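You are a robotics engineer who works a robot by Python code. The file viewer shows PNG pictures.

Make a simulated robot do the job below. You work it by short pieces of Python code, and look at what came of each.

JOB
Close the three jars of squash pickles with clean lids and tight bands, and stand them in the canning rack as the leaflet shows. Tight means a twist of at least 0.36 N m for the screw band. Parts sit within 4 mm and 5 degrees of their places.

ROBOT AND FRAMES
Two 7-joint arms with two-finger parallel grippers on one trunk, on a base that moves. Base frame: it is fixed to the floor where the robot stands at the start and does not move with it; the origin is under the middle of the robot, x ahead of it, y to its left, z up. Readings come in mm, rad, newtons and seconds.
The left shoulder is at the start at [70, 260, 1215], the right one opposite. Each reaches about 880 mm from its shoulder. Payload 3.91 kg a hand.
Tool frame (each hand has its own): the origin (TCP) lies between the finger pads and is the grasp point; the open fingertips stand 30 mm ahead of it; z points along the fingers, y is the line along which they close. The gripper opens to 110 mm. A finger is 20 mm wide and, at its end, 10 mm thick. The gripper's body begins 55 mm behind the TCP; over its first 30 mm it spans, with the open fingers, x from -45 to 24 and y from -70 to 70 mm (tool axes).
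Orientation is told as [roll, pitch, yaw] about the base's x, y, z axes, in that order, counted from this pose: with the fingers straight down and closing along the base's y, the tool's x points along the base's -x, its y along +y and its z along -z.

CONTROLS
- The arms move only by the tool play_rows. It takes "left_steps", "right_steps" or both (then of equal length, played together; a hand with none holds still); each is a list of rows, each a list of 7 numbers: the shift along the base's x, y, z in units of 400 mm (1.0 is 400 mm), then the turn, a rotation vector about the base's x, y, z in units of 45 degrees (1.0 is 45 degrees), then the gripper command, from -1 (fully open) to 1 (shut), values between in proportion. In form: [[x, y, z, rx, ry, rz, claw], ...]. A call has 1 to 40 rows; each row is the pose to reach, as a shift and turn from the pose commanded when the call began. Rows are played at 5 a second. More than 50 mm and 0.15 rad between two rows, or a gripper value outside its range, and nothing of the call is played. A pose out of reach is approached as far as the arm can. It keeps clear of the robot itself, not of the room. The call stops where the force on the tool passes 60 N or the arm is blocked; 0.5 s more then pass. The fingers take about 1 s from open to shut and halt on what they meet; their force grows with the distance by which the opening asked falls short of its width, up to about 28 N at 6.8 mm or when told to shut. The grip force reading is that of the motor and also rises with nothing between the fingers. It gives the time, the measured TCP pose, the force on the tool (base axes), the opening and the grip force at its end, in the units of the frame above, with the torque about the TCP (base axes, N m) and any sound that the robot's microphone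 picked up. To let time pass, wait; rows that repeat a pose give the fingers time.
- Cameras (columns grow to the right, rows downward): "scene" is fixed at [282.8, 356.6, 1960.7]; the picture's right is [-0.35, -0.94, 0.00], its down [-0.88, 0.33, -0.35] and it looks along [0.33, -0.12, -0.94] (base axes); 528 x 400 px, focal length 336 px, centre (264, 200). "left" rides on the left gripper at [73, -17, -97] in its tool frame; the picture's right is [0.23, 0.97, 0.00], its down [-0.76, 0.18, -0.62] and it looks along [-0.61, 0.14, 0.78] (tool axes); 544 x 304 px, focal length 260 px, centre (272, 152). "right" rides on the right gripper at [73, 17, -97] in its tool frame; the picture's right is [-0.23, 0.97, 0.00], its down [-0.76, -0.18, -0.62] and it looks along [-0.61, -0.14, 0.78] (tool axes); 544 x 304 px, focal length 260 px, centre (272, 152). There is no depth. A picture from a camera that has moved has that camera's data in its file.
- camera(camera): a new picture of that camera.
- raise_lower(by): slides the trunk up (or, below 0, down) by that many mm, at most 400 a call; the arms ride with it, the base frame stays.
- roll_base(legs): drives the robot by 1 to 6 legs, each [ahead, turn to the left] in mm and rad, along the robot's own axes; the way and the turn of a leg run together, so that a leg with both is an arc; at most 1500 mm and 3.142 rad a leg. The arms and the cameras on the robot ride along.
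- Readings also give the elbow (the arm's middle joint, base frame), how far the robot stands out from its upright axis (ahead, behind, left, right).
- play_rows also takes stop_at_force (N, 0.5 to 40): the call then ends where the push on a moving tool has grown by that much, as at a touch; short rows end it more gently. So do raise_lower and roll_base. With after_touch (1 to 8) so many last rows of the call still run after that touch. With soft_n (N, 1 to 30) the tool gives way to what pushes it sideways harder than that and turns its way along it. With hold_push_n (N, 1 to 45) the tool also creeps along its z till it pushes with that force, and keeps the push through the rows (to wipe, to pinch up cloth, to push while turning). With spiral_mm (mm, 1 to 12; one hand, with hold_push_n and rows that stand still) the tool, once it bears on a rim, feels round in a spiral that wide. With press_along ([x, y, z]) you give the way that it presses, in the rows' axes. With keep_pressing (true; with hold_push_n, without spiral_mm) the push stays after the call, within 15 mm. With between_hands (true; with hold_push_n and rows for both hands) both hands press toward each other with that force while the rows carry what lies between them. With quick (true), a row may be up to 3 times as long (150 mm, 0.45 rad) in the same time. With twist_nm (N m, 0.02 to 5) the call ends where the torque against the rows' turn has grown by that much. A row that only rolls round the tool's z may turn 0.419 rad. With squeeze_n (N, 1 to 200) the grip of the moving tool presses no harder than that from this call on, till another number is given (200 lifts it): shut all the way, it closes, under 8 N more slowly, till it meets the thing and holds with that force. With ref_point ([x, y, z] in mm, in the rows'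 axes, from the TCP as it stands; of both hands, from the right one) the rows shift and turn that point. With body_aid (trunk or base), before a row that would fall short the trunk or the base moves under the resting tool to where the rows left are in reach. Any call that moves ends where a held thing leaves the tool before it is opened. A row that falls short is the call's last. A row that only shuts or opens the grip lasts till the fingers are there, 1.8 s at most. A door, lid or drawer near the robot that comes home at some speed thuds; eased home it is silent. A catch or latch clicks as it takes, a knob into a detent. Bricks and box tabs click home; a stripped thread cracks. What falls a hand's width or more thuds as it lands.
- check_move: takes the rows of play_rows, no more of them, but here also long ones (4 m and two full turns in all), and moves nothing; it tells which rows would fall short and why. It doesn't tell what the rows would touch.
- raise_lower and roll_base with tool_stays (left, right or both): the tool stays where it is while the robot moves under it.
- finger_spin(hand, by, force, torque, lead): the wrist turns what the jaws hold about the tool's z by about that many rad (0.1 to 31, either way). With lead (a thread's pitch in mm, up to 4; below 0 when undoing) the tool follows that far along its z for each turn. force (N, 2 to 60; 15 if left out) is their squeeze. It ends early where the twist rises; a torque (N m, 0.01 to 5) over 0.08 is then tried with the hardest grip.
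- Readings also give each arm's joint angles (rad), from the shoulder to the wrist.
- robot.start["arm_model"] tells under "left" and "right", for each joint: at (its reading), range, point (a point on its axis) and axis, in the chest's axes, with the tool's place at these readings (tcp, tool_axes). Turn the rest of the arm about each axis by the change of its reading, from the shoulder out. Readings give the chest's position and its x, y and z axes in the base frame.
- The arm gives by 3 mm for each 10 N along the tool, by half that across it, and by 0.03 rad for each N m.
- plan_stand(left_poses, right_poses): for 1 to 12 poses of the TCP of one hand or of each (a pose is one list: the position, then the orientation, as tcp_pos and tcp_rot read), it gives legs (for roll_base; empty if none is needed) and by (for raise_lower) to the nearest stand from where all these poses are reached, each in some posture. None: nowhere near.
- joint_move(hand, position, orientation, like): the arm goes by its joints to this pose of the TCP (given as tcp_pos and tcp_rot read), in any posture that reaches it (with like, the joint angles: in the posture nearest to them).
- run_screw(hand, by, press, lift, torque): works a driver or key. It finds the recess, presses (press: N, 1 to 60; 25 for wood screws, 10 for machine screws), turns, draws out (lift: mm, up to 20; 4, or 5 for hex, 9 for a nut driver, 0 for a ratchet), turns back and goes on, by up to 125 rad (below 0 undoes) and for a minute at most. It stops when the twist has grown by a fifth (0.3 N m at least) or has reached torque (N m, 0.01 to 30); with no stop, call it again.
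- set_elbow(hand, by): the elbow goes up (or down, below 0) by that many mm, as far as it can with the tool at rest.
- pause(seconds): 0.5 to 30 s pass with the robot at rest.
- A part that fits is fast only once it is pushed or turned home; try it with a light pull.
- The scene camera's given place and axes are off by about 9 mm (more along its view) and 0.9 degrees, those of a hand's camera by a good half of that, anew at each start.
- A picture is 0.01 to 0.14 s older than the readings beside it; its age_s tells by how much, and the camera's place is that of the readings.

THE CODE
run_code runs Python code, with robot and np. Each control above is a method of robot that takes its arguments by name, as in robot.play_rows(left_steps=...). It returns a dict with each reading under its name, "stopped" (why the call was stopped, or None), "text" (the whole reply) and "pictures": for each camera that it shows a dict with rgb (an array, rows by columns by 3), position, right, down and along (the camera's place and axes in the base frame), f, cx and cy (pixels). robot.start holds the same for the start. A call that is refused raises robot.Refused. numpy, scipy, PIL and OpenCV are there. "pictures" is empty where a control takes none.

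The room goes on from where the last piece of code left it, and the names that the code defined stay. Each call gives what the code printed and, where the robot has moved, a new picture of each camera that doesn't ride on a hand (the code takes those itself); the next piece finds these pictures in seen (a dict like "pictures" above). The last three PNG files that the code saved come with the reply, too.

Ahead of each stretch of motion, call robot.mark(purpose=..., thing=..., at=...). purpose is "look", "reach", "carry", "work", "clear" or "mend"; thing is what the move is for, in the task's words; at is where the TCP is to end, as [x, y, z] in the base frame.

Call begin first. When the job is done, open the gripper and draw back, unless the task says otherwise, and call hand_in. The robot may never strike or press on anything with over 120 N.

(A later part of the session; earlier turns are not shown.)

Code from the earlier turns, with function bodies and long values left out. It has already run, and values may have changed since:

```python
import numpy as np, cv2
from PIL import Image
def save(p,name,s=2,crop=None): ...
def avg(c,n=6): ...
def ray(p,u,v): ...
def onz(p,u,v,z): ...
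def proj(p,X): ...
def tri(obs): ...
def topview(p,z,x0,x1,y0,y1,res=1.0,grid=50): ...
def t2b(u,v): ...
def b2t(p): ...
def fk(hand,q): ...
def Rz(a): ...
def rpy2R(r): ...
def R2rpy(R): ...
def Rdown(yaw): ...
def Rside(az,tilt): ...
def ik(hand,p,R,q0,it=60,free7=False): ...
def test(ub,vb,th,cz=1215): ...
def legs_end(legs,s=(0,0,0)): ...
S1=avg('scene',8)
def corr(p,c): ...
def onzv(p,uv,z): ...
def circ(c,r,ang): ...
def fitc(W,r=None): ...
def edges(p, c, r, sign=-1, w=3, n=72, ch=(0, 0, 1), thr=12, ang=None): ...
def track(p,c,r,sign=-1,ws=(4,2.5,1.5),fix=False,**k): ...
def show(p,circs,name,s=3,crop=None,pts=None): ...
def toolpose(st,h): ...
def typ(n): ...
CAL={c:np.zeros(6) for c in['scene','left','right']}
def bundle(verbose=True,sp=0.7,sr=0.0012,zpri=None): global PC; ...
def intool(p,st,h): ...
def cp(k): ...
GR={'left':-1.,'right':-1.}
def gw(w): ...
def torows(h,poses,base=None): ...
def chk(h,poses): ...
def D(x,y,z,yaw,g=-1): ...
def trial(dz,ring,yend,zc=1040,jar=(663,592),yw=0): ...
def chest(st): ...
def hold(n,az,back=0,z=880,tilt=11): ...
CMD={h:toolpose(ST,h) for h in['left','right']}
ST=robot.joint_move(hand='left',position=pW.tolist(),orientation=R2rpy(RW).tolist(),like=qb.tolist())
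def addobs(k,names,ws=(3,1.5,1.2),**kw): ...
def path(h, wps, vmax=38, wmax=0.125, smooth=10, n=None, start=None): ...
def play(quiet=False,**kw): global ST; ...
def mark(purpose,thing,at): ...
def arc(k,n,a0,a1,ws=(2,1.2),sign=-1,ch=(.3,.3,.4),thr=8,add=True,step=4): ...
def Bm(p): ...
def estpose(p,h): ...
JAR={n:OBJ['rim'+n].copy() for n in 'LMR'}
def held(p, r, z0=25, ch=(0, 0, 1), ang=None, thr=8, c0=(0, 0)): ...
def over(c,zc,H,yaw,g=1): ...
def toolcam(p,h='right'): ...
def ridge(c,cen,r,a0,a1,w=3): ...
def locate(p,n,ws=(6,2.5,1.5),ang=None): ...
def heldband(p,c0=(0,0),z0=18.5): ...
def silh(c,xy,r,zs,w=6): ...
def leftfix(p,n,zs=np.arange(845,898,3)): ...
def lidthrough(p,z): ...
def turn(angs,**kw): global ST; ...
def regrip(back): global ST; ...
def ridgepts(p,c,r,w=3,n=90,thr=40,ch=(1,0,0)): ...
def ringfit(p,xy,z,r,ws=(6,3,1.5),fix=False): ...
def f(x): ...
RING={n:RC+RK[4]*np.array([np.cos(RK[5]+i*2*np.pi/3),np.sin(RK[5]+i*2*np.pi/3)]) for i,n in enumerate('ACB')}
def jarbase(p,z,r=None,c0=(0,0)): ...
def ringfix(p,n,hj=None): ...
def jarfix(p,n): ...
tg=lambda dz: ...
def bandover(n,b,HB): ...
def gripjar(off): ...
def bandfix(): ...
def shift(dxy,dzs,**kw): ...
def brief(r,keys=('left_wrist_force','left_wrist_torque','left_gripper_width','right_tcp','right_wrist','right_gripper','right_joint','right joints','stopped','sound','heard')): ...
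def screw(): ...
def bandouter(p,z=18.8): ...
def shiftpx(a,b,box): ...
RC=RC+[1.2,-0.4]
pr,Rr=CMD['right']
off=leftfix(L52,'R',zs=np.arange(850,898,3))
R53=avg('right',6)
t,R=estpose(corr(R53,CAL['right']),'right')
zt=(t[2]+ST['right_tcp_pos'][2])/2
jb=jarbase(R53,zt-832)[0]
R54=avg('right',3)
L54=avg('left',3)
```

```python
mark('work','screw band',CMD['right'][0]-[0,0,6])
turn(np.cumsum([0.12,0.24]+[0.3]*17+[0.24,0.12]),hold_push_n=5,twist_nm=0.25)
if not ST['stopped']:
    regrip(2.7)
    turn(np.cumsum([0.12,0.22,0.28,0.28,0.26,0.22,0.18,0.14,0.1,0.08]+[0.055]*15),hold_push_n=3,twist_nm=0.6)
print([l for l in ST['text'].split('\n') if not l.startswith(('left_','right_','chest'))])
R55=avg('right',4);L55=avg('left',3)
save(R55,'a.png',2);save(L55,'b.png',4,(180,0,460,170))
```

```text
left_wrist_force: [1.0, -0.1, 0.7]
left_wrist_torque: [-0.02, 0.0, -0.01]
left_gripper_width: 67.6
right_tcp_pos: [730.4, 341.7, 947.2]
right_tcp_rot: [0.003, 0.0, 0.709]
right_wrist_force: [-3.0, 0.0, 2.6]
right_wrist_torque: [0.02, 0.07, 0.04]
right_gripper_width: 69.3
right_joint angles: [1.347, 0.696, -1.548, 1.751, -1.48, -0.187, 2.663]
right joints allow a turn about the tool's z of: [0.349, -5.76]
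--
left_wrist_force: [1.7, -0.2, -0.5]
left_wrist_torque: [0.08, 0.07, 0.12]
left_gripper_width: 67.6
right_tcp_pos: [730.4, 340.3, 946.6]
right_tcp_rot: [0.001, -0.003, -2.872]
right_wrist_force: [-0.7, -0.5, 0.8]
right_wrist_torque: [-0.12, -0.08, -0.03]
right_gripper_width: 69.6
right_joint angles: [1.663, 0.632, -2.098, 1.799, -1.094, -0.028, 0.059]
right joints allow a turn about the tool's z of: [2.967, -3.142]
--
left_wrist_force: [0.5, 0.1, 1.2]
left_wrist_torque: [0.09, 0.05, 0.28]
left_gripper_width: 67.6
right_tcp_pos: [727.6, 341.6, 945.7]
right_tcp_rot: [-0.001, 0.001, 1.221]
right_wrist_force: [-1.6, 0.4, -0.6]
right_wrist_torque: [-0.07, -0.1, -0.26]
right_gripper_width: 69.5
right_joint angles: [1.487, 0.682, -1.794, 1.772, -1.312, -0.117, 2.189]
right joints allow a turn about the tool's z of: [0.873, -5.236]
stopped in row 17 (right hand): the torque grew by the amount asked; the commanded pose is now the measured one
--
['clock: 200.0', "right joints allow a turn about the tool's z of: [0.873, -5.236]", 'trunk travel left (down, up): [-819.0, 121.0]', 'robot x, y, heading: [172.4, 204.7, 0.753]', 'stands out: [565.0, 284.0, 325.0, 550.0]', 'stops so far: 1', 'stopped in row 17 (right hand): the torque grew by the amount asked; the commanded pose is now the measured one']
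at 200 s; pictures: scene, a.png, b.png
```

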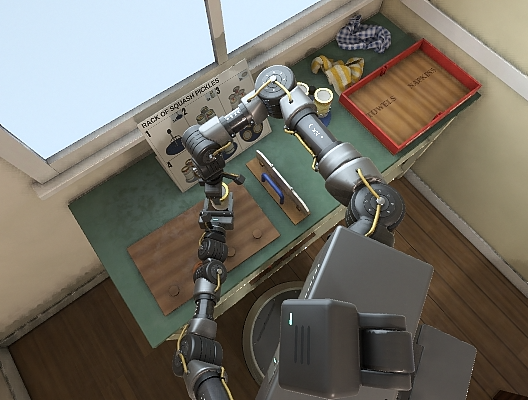

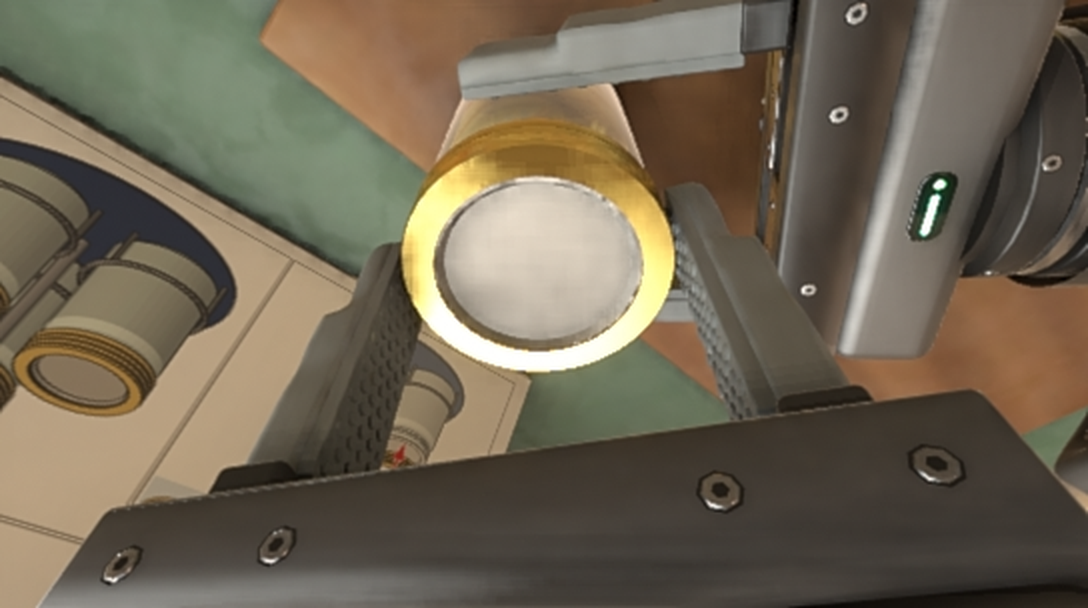

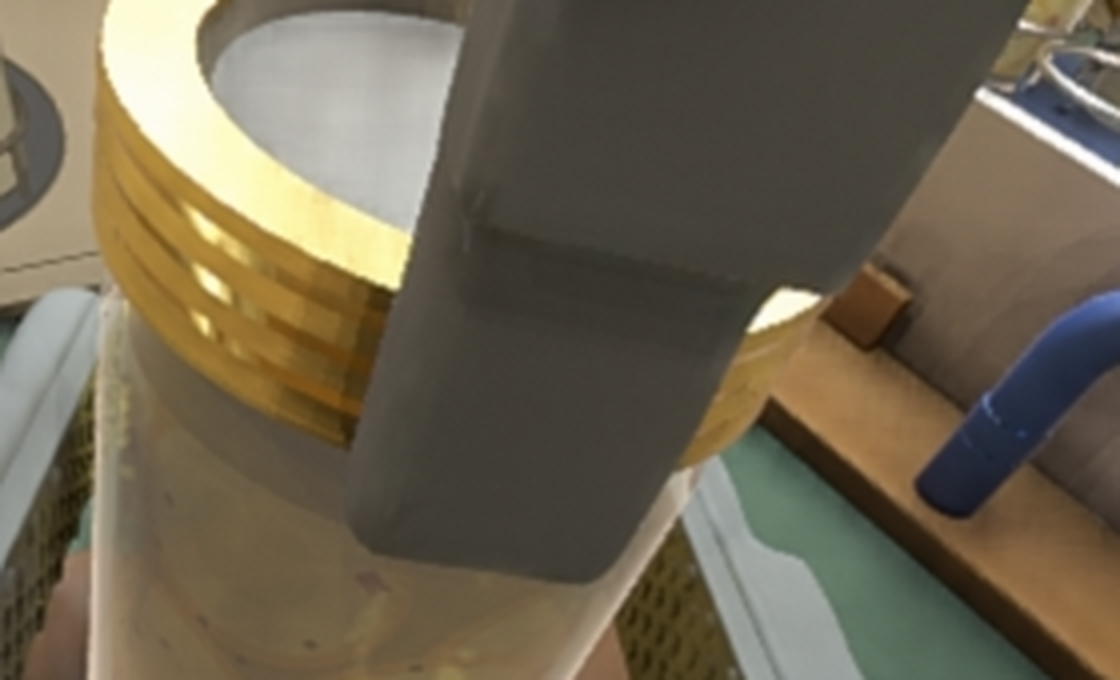

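```python
q,nq=bandouter(R55,17.5);print(q,nq)
HJ=np.array([q[0]+0.4,q[1],0]);yC=-37
pl,Rl=toolpose(ST,'left');CMD['left']=(pl,Rl);p0,R0_=CMD['right']
uc=(RING['C']-RC)/np.linalg.norm(RING['C']-RC)
w=over(RING['C']+[1.0,0]+3.5*uc,984,HJ,yC);print(w[0])
Pr=path('right',[D(p0[0],p0[1],1045,68,1),D(800,170,1050,30,1),D(880,0,1010,-22,1),D(w[0][0]-14,w[0][1]+14,988,-35,1),w],vmax=34,wmax=0.13,smooth=12)
GR['left']=gw(106)
Pl=path('left',[(pl-70*Rl[:,2],Rl,-1),(pl-150*Rl[:,2]+[0,40,50],Rl,-1)],vmax=22,smooth=25)
m=max(len(Pr),len(Pl));Pr+=[Pr[-1]]*(m-len(Pr));Pl+=[Pl[-1]]*(m-len(Pl))
print(m,[round(float(np.linalg.norm(a[0][:2]-RC)),1) for a in Pr[-6:]],[(round(p[1]),round(p[2]-118)) for p,R,g in Pr if 60<p[1]<230])
txt=robot.check_move(left_steps=torows('left',Pl),right_steps=torows('right',Pr))['text'];print(txt);assert 'every row' in txt
mark('clear','jar (left hand lets go)',pl)
play(left=[(pl,Rl,gw(106))],quiet=True)
mark('carry','closed jar',over(RING['C'],939,HJ,yC)[0])
play(left=Pl,right=Pr)
R56=avg('right',8)
qs,base=ringfix(R56,'C')
c=corr(R56,CAL['right']);t,R=estpose(c,'right');print('base',(t+R@np.r_[HJ[:2],114]).round(1))
save(R56,'b.png',8,(205,0,335,110))
```

```text
[-1.41630097 -0.2752276  34.71550404] 65
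[924.14764836 -65.50592222 984.        ]
20 [171.7, 145.7, 117.4, 86.6, 63.0, 55.1] [(215, 931), (184, 931), (157, 929), (133, 923), (109, 918), (85, 912), (61, 906)]
every row is in reach
left_wrist_force: [-1.6, 0.5, 0.4]
left_wrist_torque: [-0.01, 0.02, -0.03]
left_gripper_width: 109.5
right_tcp_pos: [928.8, -63.9, 982.8]
right_tcp_rot: [0.0, -0.003, -0.64]
right_wrist_force: [0.1, -0.5, -4.3]
right_wrist_torque: [0.0, -0.02, -0.01]
right_gripper_width: 69.5
right_joint angles: [1.784, 1.431, -2.087, 1.26, -1.288, 0.117, 2.806]
right joints allow a turn about the tool's z of: [0.175, -5.76]
--
{'A': (array([ 0.4, -0.1]), 2), 'C': (array([0.2, 0.3]), 47)}
base in tool [-1.  -0.1 34. ] 51 world [928.5 -65.2 867.5] ring [926.6 -68.4] tcp [927.2 -64.2 982.5] cmd [924.1 -65.5 984. ] [ 0.001 -0.005 -0.637]
base [928.4 -65.3 868.5]
at 205 s; pictures: scene, a.png, b.png
```

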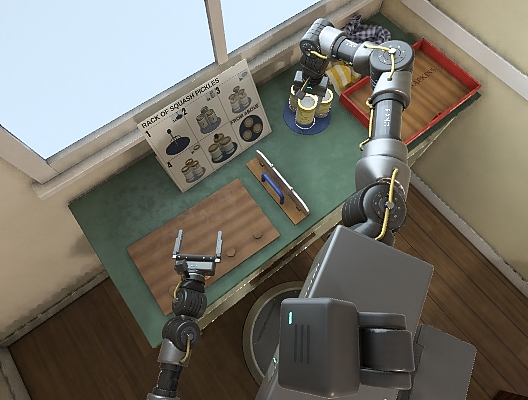

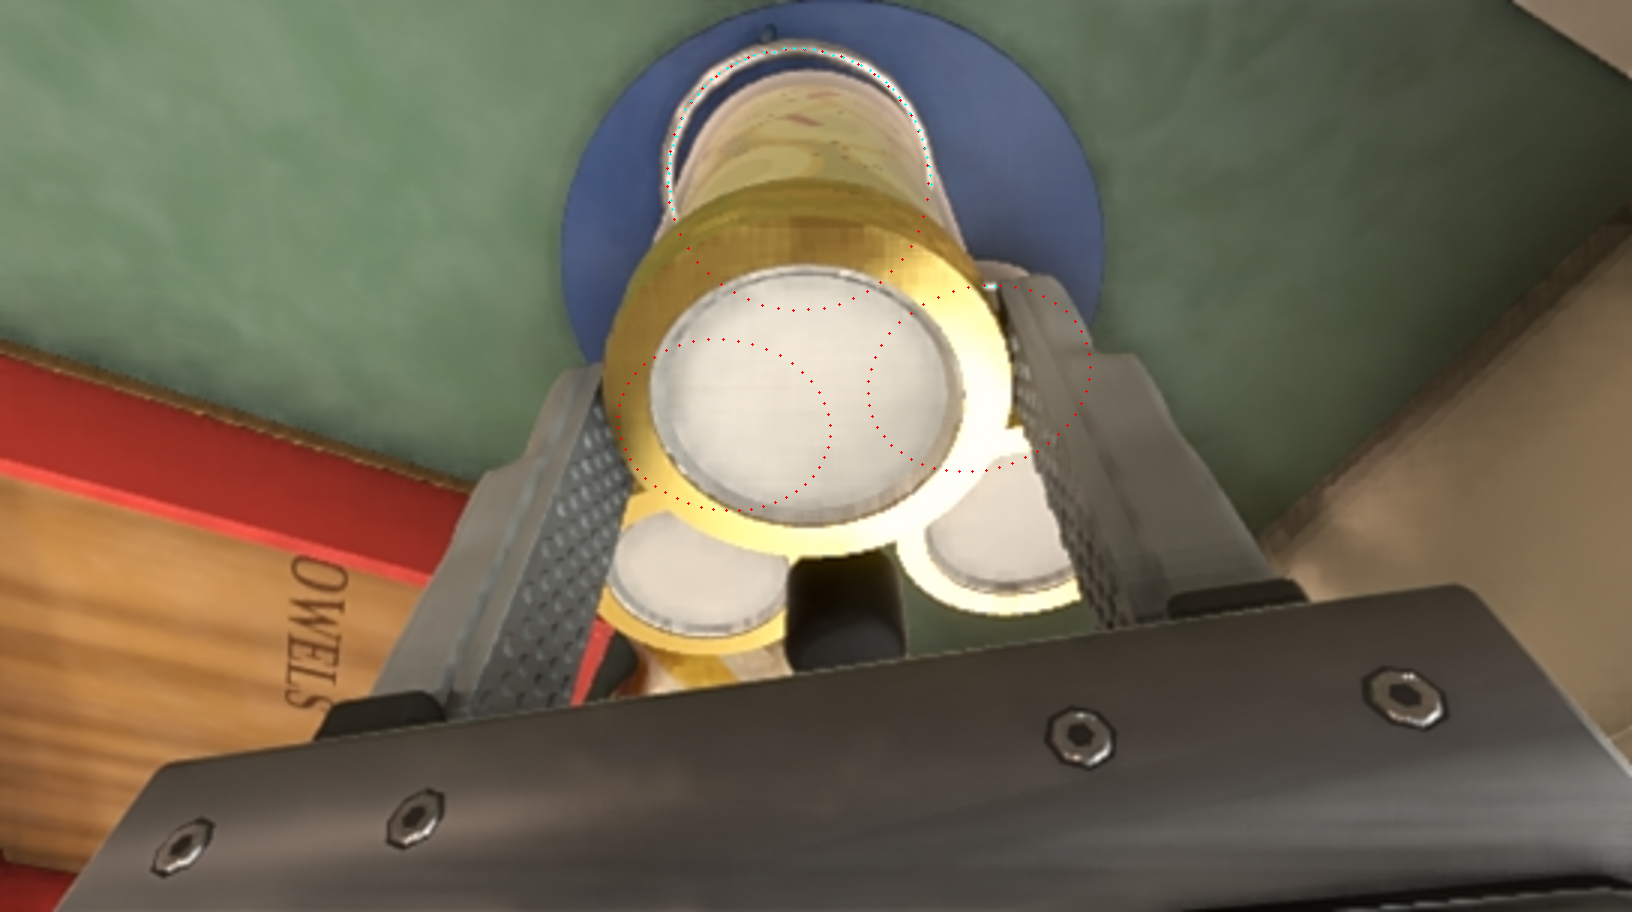

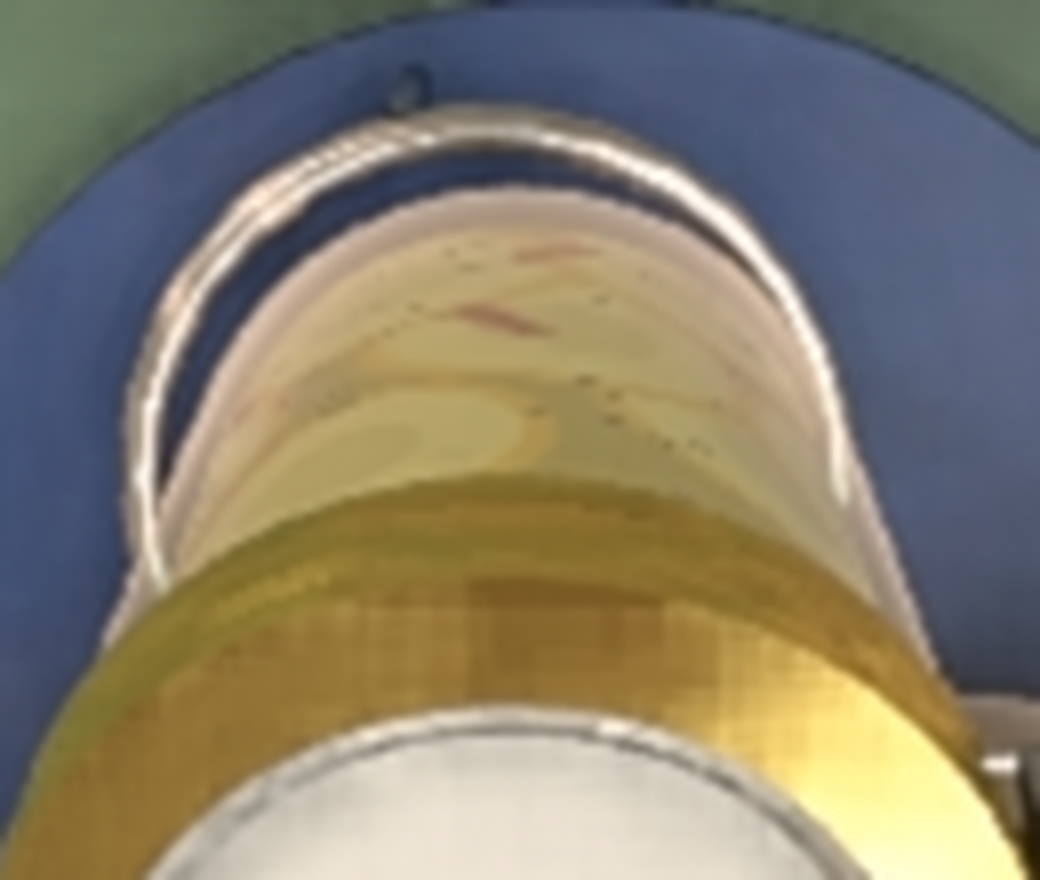

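```python
p0,R0_=CMD['right'];d=np.array([-1.3,-2.4])
play(right=[(p0+[d[0]*s,d[1]*s,dz],R0_,1) for s,dz in[(.6,-2),(1,-5),(1,-6)]])
R57=avg('right',8)
qs,base=ringfix(R57,'C')
save(R57,'b.png',8,(205,0,335,110))
```

```text
left_wrist_force: [-0.7, 0.1, -0.2]
left_wrist_torque: [-0.01, 0.01, 0.03]
left_gripper_width: 109.5
right_tcp_pos: [926.7, -68.4, 978.1]
right_tcp_rot: [0.0, -0.003, -0.636]
right_wrist_force: [0.0, -1.3, -3.7]
right_wrist_torque: [-0.01, 0.03, -0.03]
right_gripper_width: 69.5
right_joint angles: [1.77, 1.44, -2.089, 1.264, -1.269, 0.117, 2.805]
right joints allow a turn about the tool's z of: [0.175, -5.76]
--
{'A': (array([ 0.6, -1.4]), 9), 'C': (array([ 0.1, -1.1]), 45)}
base in tool [-1.  -0.3 34. ] 64 world [926.1 -70.  862.9] ring [926.6 -68.4] tcp [924.9 -69.  977.9] cmd [922.8 -67.9 978. ] [ 0.001 -0.005 -0.633]
at 206 s; pictures: scene, a.png, b.png
```

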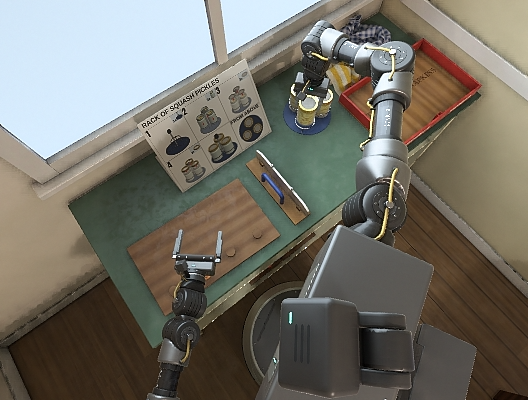

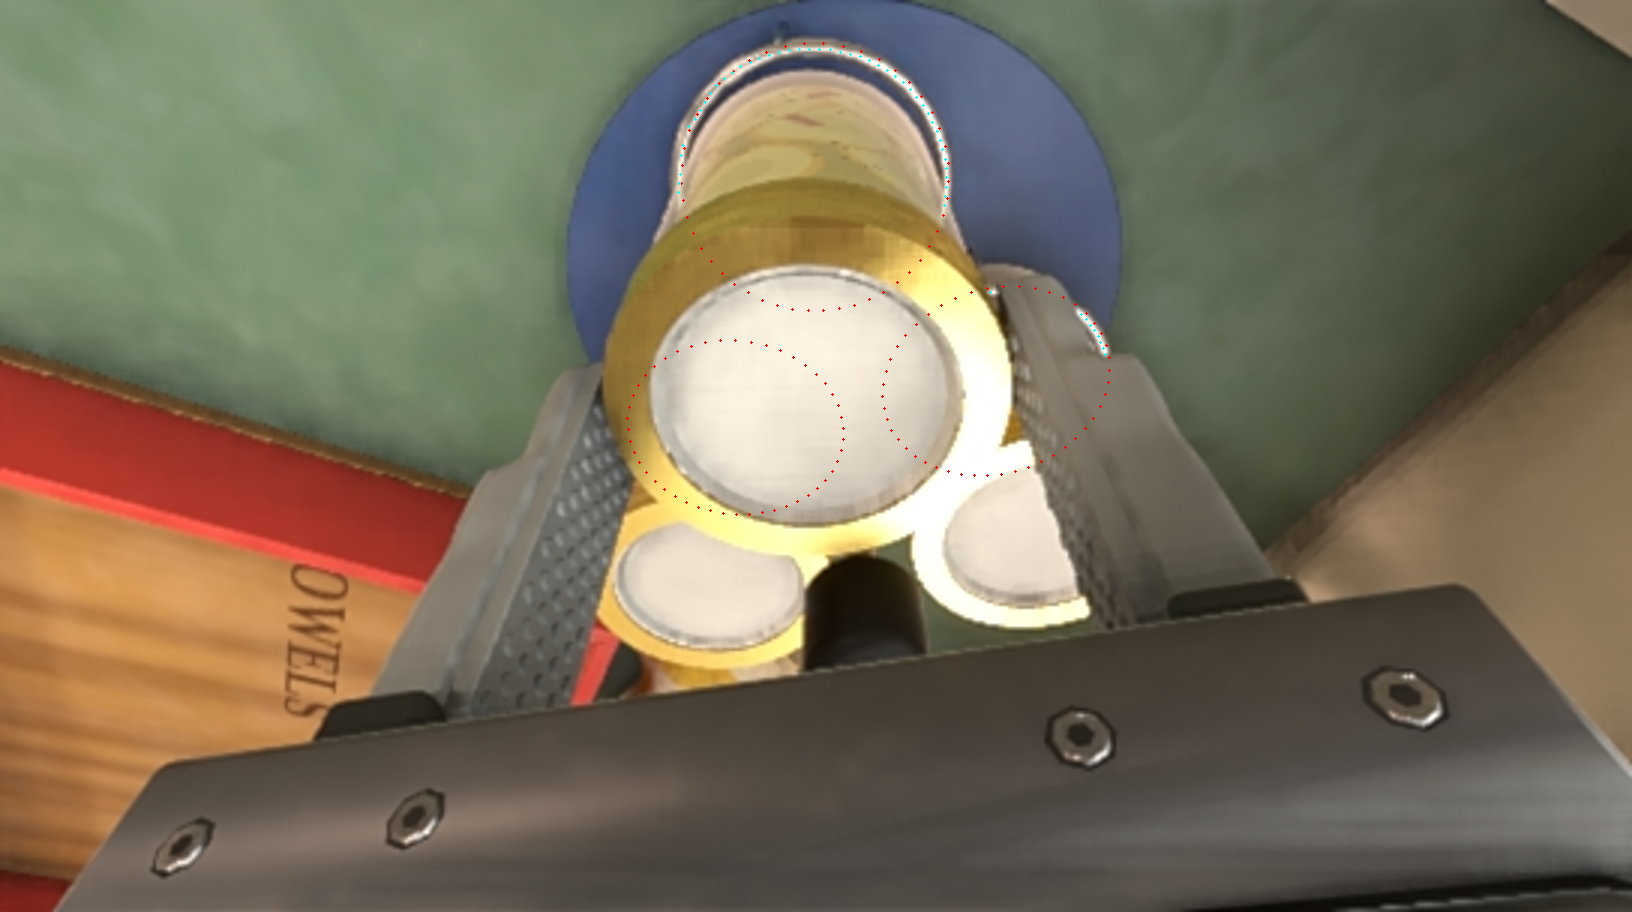

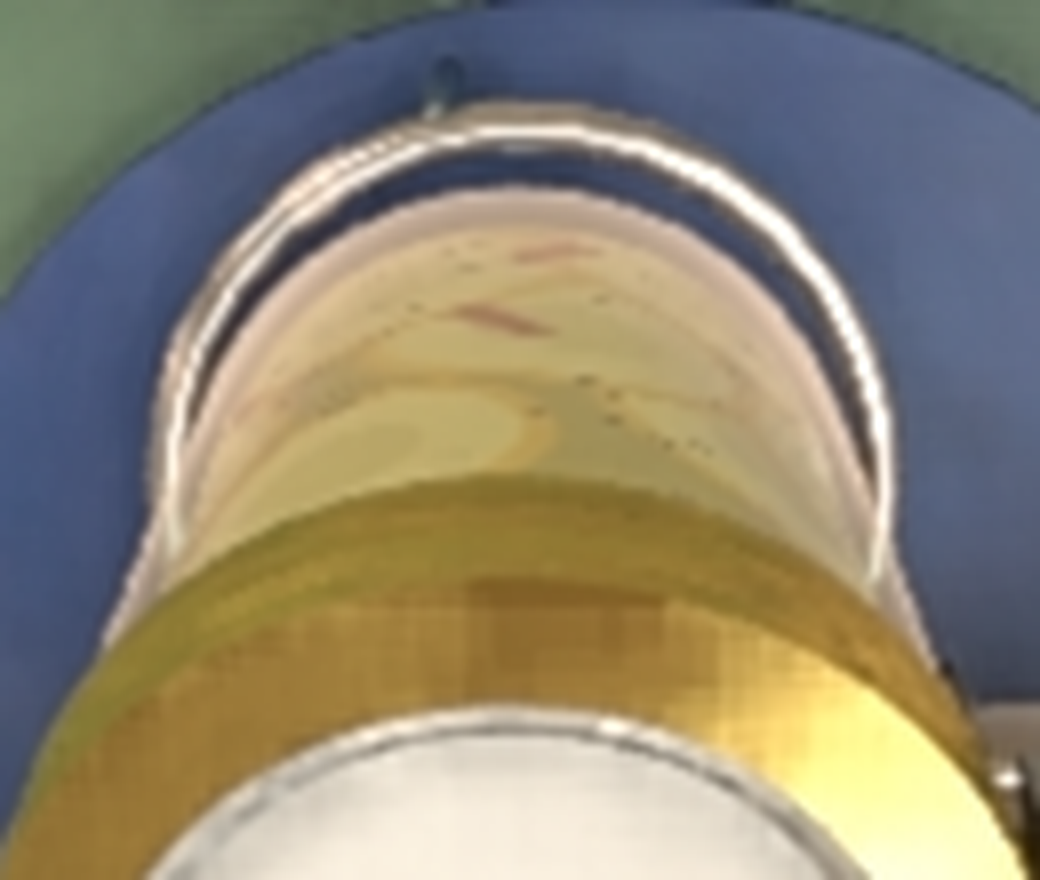

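```python
p0,R0_=CMD['right'];d=np.array([0.3,0.4])
play(right=[(p0+[d[0],d[1],dz],R0_,1) for dz in(-4,-9,-14,-19,-24,-29,-33,-36,-38,-40,-42,-44)],stop_at_force=6)
R58=avg('right',4);save(R58,'a.png',2)
```

```text
left_wrist_force: [0.3, -1.1, 0.4]
left_wrist_torque: [0.05, -0.01, 0.0]
left_gripper_width: 109.5
right_tcp_pos: [926.0, -68.8, 940.0]
right_tcp_rot: [0.0, -0.002, -0.636]
right_wrist_force: [0.7, 0.1, -3.9]
right_wrist_torque: [-0.01, -0.02, 0.01]
right_gripper_width: 69.5
right_joint angles: [1.642, 1.408, -2.11, 1.236, -1.127, 0.157, 2.829]
right joints allow a turn about the tool's z of: [0.175, -5.934]
stopped in row 11 (right hand): the force on the tool changed by as much as was asked; the commanded pose now lies on the row's line, as far along as the tool got
--
at 209 s; pictures: scene, a.png
```

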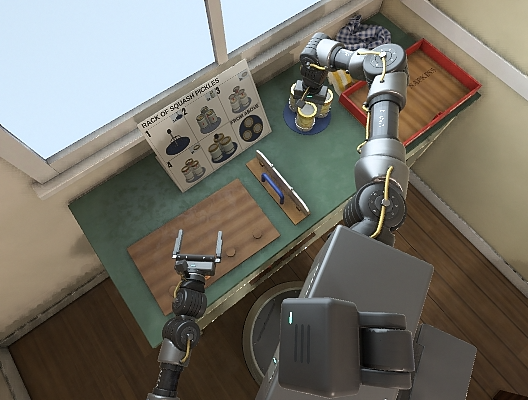

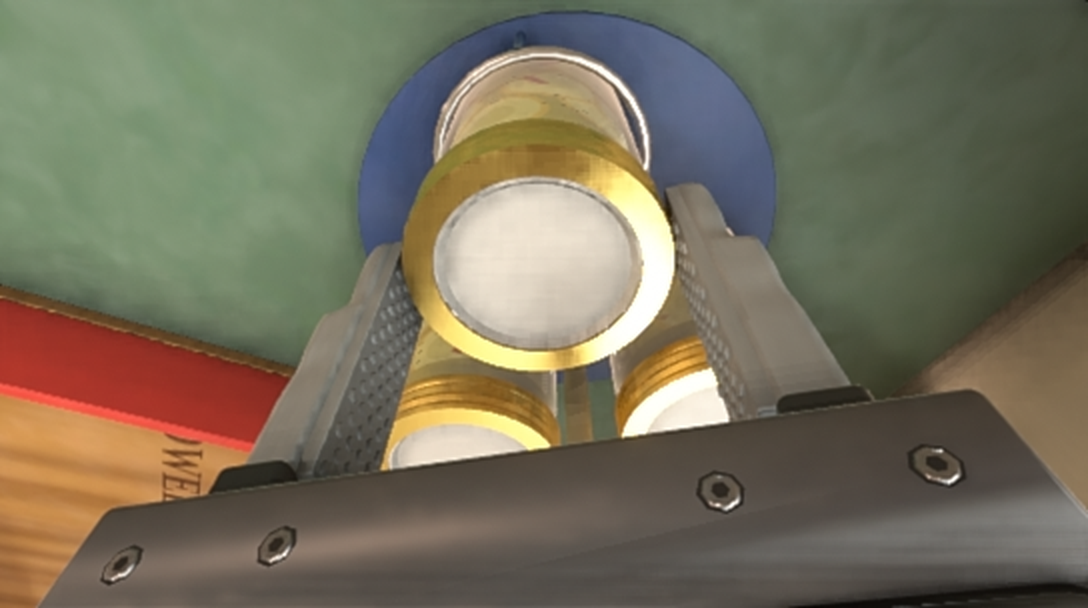

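```python
p0,R0_=CMD['right']
st=(p0-[0,0,1],R0_)
GRs=GR['right']
GR['right']=gw(84)
ret=path('right',[(p0+[0,0,75],R0_,gw(84)),D(840,-30,1050,-15,-1)],start=st,smooth=12)
GR['right']=GRs
for p,R,g in ret: print(np.round(p,1),round(g,2))
chk('right',ret)
```

```text
[926.  -68.8 948.6] -0.53
[926.  -68.8 977.1] -0.53
[ 922.4  -67.2 1011.7] -0.55
[ 897.3  -55.8 1026.7] -0.69
[ 868.5  -42.9 1038.4] -0.84
[ 847.1  -33.2 1047.1] -0.96
[ 840.  -30. 1050.] -1
right hand would fall short: row 5, 6, 7 (row 5: joint 3, 5 at its end (1 is at the shoulder); short by 23.0 mm and 0.087 rad; another posture of the arm reaches the last pose; with body_aid the robot looks for a place from which the rows are in reach)
at 209 s; pictures: scene
```

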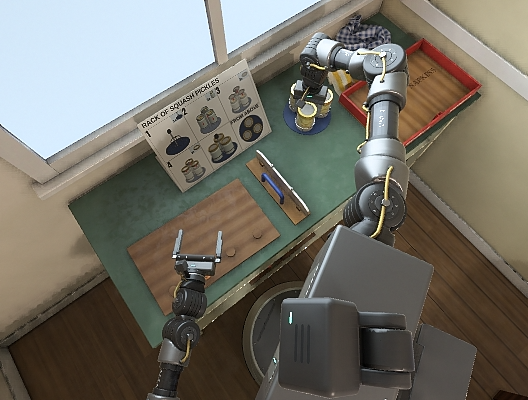

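```python
def tryret(end):
    GRs=GR['right'];GR['right']=gw(84)
    r=path('right',[(p0+[0,0,70],R0_,gw(84)),end],start=st,smooth=12)
    GR['right']=GRs
    t=robot.check_move(right_steps=torows('right',r))['text']
    print(np.round(end[0]),t[:200]);return r
for e in [D(926,-69,1050,-36.5),D(880,-110,1030,-36.5),D(870,-60,1020,-36.5),D(860,-130,1020,-20),D(880,-20,1030,-36.5),D(850,-100,1015,-30),D(840,-30,1015,-30)]:
    tryret(e)
```

```text
[ 926.  -69. 1050.] every row is in reach
[ 880. -110. 1030.] right hand would fall short: row 5, 6 (row 5: joint 5 at its end (1 is at the shoulder); short by 23.0 mm and 0.0 rad; another posture of the arm reaches the last pose; with body_aid the robot looks f
[ 870.  -60. 1020.] right hand would fall short: row 5, 6 (row 5: joint 5 at its end (1 is at the shoulder); short by 9.0 mm and 0.0 rad; another posture of the arm reaches the last pose; with body_aid the robot looks fo
[ 860. -130. 1020.] right hand would fall short: row 5 (row 5: joint 5 at its end (1 is at the shoulder); short by 22.0 mm and 0.07 rad; another posture of the arm reaches the last pose; with body_aid the robot looks for
[ 880.  -20. 1030.] right hand would fall short: row 6 (row 6: joint 5, 7 at its end (1 is at the shoulder); short by 10.0 mm and 0.0 rad; another posture of the arm reaches the last pose; with body_aid the robot looks f
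[ 850. -100. 1015.] every row is in reach
[ 840.  -30. 1015.] right hand would fall short: row 6, 7 (row 6: joint 5 at its end (1 is at the shoulder); short by 22.0 mm and 0.017 rad; another posture of the arm reaches the last pose; with body_aid the robot looks
at 209 s; pictures: scene
```

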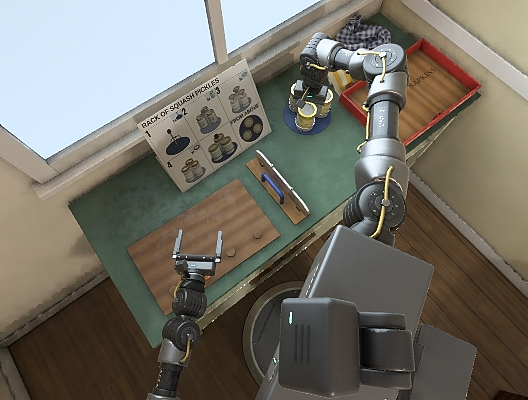

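```python
GRs=GR['right'];GR['right']=gw(84)
zend=1075
ret=path('right',[(p0+[0,0,60],R0_,gw(84)),(np.array([p0[0],p0[1],zend]),R0_,-1)],start=st,smooth=5)
GR['right']=GRs
t=robot.check_move(right_steps=torows('right',ret))['text'];print(t[:200])
if not t.startswith('every'):
    zend=1050;GR['right']=gw(84)
    ret=path('right',[(p0+[0,0,60],R0_,gw(84)),(np.array([p0[0],p0[1],zend]),R0_,-1)],start=st,smooth=5);GR['right']=GRs
mark('clear','closed jar',[p0[0],p0[1],zend])
play(right=[(p0-[0,0,1],R0_,1),(p0-[0,0,1],R0_,gw(84))])
print(ST['text'][:900])
```

```text
right hand would fall short: row 5, 6 (row 5: joint 3, 5 at its end (1 is at the shoulder); short by 4.0 mm and 0.0 rad; another posture of the arm reaches the last pose; with body_aid the robot looks
left_wrist_force: [-0.3, 0.2, -0.6]
left_wrist_torque: [0.03, -0.01, -0.01]
left_gripper_width: 109.5
right_tcp_pos: [924.1, -67.0, 941.1]
right_tcp_rot: [0.0, -0.003, -0.636]
right_wrist_force: [-0.1, 0.2, -0.5]
right_wrist_torque: [-0.01, 0.03, 0.03]
right_gripper_width: 84.4
right_joint angles: [1.641, 1.41, -2.108, 1.244, -1.126, 0.154, 2.834]
right joints allow a turn about the tool's z of: [0.175, -5.934]
--
clock: 209.7
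left_tcp_pos: [579.6, 444.3, 965.2]
left_tcp_rot: [0.006, 1.377, 2.741]
left_wrist_force: [-0.3, 0.2, -0.6]
left_wrist_torque: [0.03, -0.01, -0.01]
left_gripper_width: 109.5
left_grasp_force: 0.1
left_joint angles: [0.689, 0.358, -1.438, 1.782, 0.047, -0.264, -2.395]
left_elbow: [142.8, 679.6, 1031.5]
right_tcp_pos: [924.1, -67.0, 941.1]
right_tcp_rot: [0.0, -0.003, -0.636]
right_wrist_force: [-0.1, 0.2, -0.5]
right_wrist_torque: [-0.01, 0.03, 0.03]
right_gripper_width: 84.4
right_grasp_force: 0.1
right_joint angles: [1.641, 1.41, -2.108, 1.244, -1.126, 0.154, 2.834]
right_elbow: [719.0, -142.7, 1298.8]
right joints allow a turn about the tool's z of: [0.175, -5.934]
trunk travel left (down, up): [-820.0, 120.0]
robot x, y, heading: [172.4, 204.7, 0.753]
stands out: [533.0, 284.0, 426.0, 763.0]
chest position: [172.9, 203.2, 1309.9]
chest axes: [[0.7251, 0.6886, -0.0001], [-
at 210 s; pictures: scene
```

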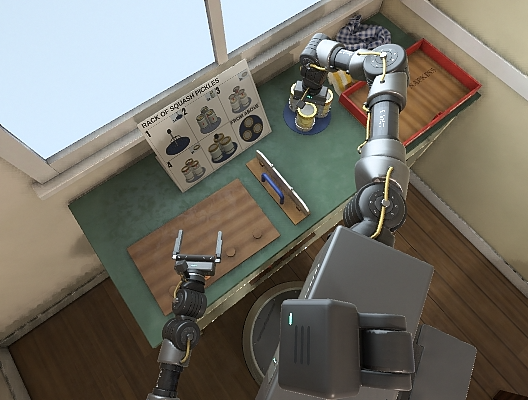

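```python
ret=path('right',[(p0+[0,0,60],R0_,gw(84)),(np.array([p0[0],p0[1],1050.]),R0_,-1)],smooth=5)
play(right=ret)
pr=avg('right',4);save(pr,'final_r',2)
ps=avg('scene',4);save(ps,'final_s',5,(260,50,380,160))
```

```text
left_wrist_force: [0.0, 0.3, -0.5]
left_wrist_torque: [-0.02, 0.03, -0.03]
left_gripper_width: 109.5
right_tcp_pos: [925.9, -67.6, 1048.3]
right_tcp_rot: [0.003, 0.003, -0.636]
right_wrist_force: [0.1, -0.3, -1.5]
right_wrist_torque: [-0.01, -0.01, 0.02]
right_gripper_width: 109.7
right_joint angles: [2.246, 1.438, -2.37, 1.279, -1.471, 0.12, 2.78]
right joints allow a turn about the tool's z of: [0.175, -5.76]
--
Traceback (most recent call last):
  File "code93", line 3, in <module>
    pr=avg('right',4);save(pr,'final_r',2)
                      ~~~~^^^^^^^^^^^^^^^^
  File "code1", line 8, in save
    im=im.resize((int(im.width*s),int(im.height*s)),Image.LANCZOS); im.save(name)
                                                                    ~~~~~~~^^^^^^
ValueError: unknown file extension:
at 211 s; pictures: scene
```

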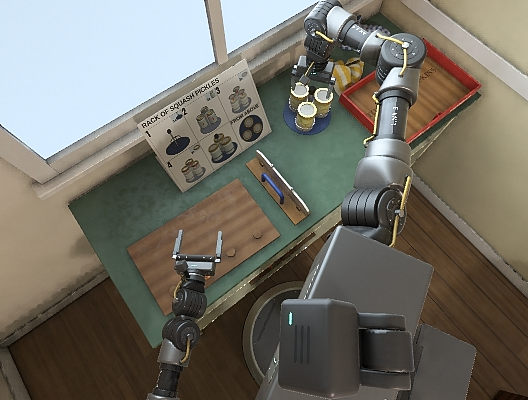

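```python
save(pr,'final_r.png',2)
ps=avg('scene',4);save(ps,'final_s.png',6,(260,50,380,160))
a=Image.fromarray(np.asarray(S1['rgb']).astype(np.uint8)).resize((1056,800),Image.LANCZOS);b=Image.fromarray(np.asarray(ps['rgb']).astype(np.uint8)).resize((1056,800),Image.LANCZOS)
c=Image.new('RGB',(1056,1300));c.paste(a.crop((0,0,1056,650)),(0,0));c.paste(b.crop((0,0,1056,650)),(0,650));c.save('cmp.png')
```

```text
at 211 s; pictures: final_r.png, final_s.png, cmp.png
```

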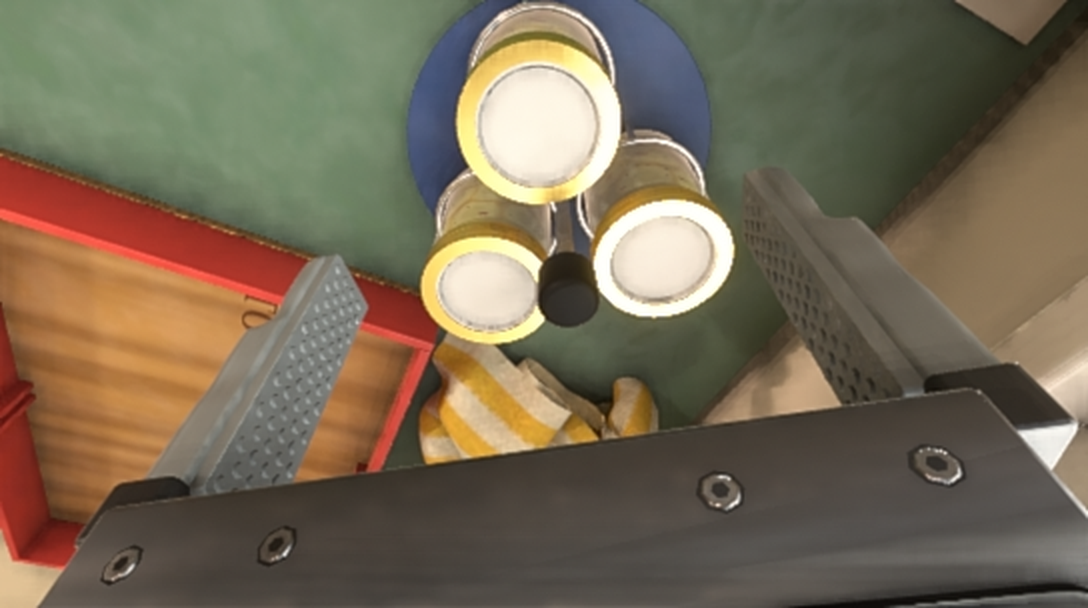

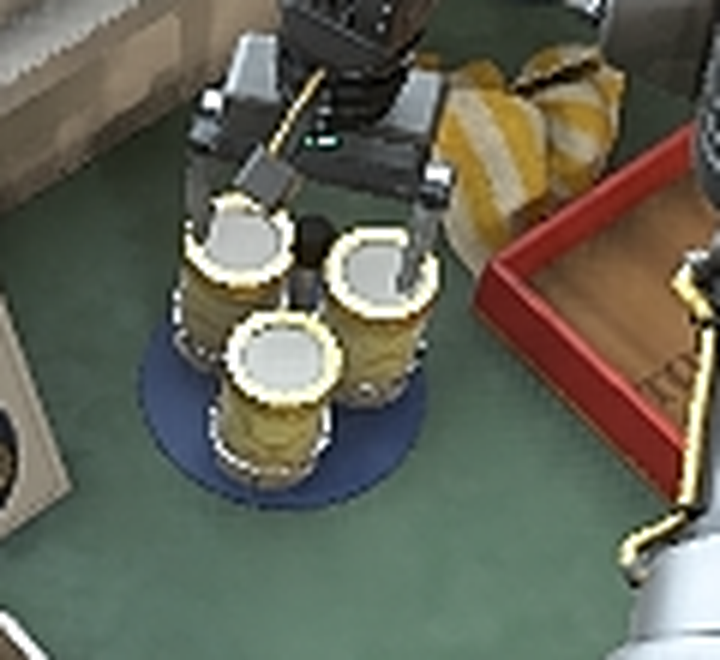

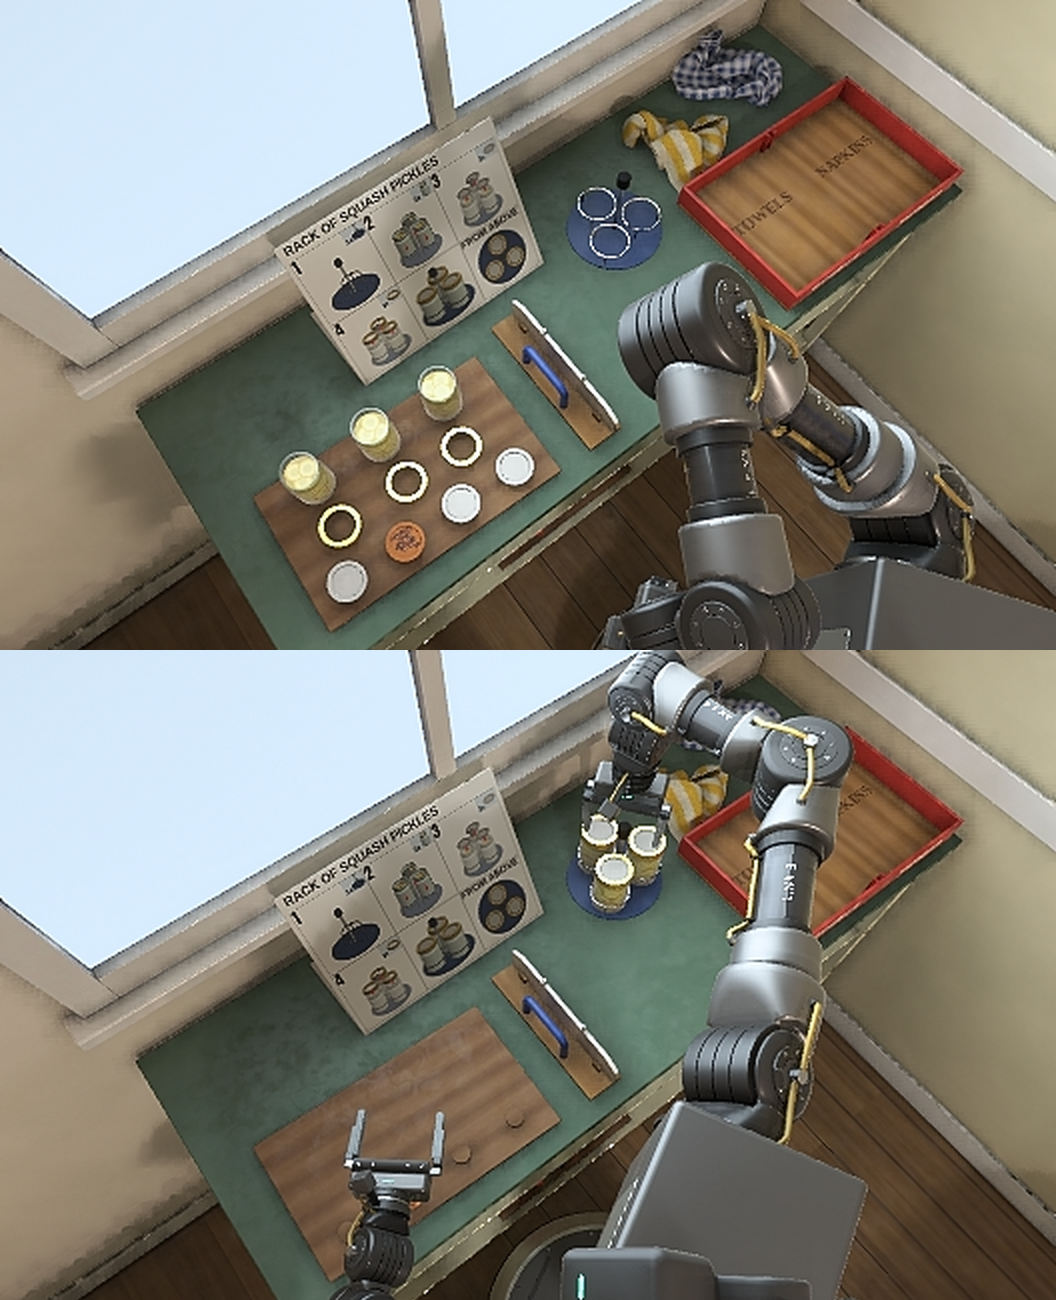

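```python
print(RING, RC)
pc=corr(pr,CAL['right'])
im=Image.fromarray(np.asarray(pr['rgb']).astype(np.uint8)).crop((190,0,390,190)).resize((1200,1140),Image.LANCZOS)
from PIL import ImageDraw
d=ImageDraw.Draw(im)
rings=RING.values() if isinstance(RING,dict) else RING
for c in rings:
    for r_ in (35.5,25):
        for t in np.linspace(0,2*np.pi,48):
            u,v=proj(pc,np.array([c[0]+r_*np.cos(t),c[1]+r_*np.sin(t),921.5]))[:2]
            x,y=(u-190+0.5)*6,(v+0.5)*6;d.ellipse((x-2,y-2,x+2,y+2),fill=(255,0,0))
im.save('ov.png')
```

```text
{'A': array([1014.88541167,  -79.37494608]), 'C': array([926.5868489 , -68.44641322]), 'B': array([ 961.27174319, -150.37947812])} [967.58133459 -99.40027914]
at 211 s; pictures: ov.png
```

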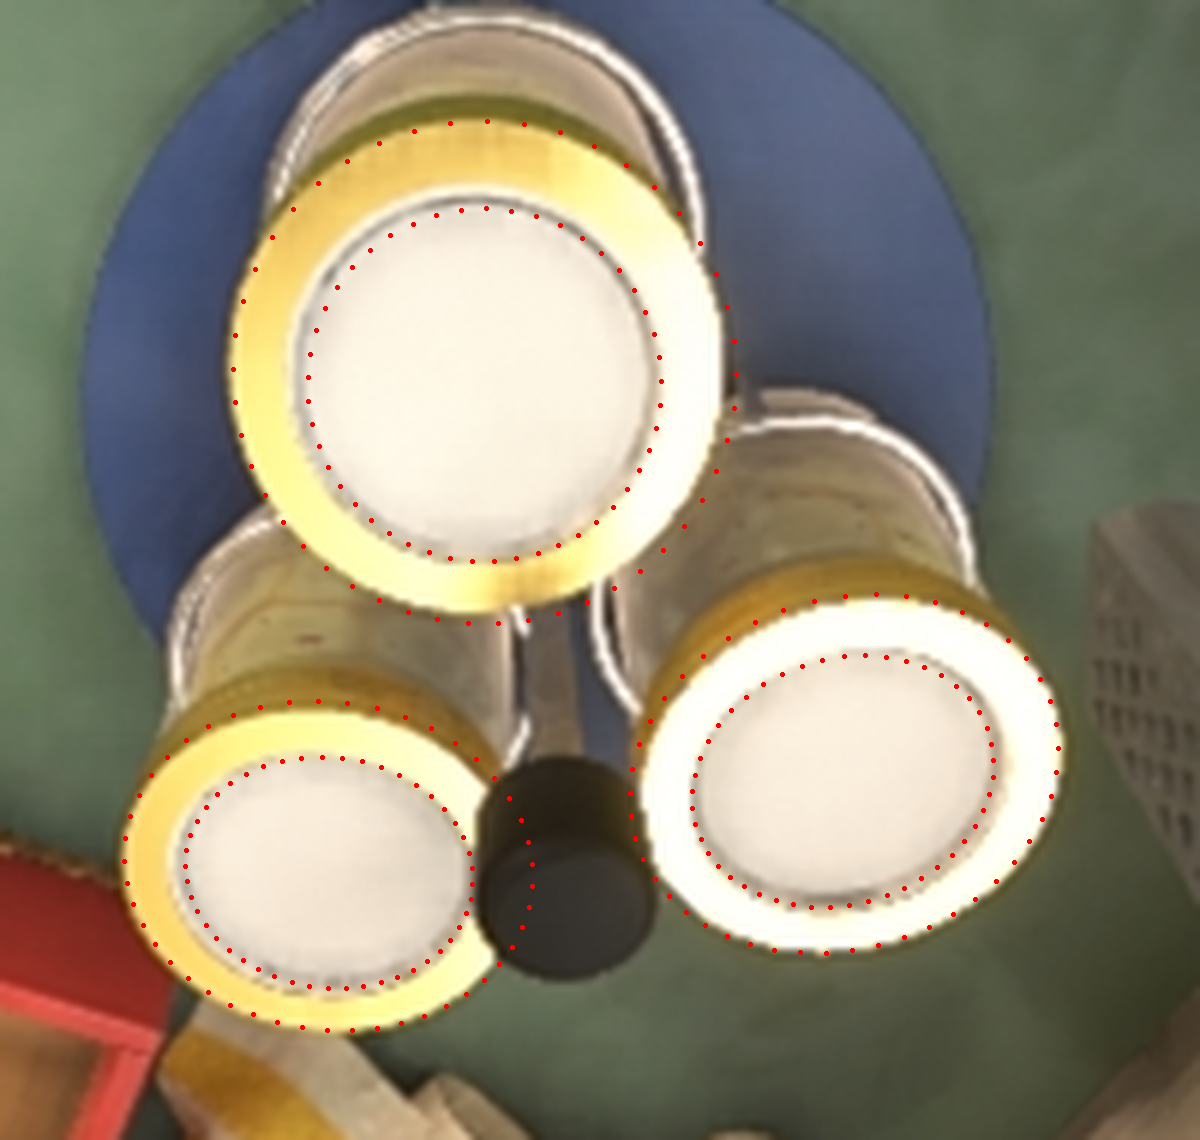

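Request:
hand_in()

```text
Handed in.
```

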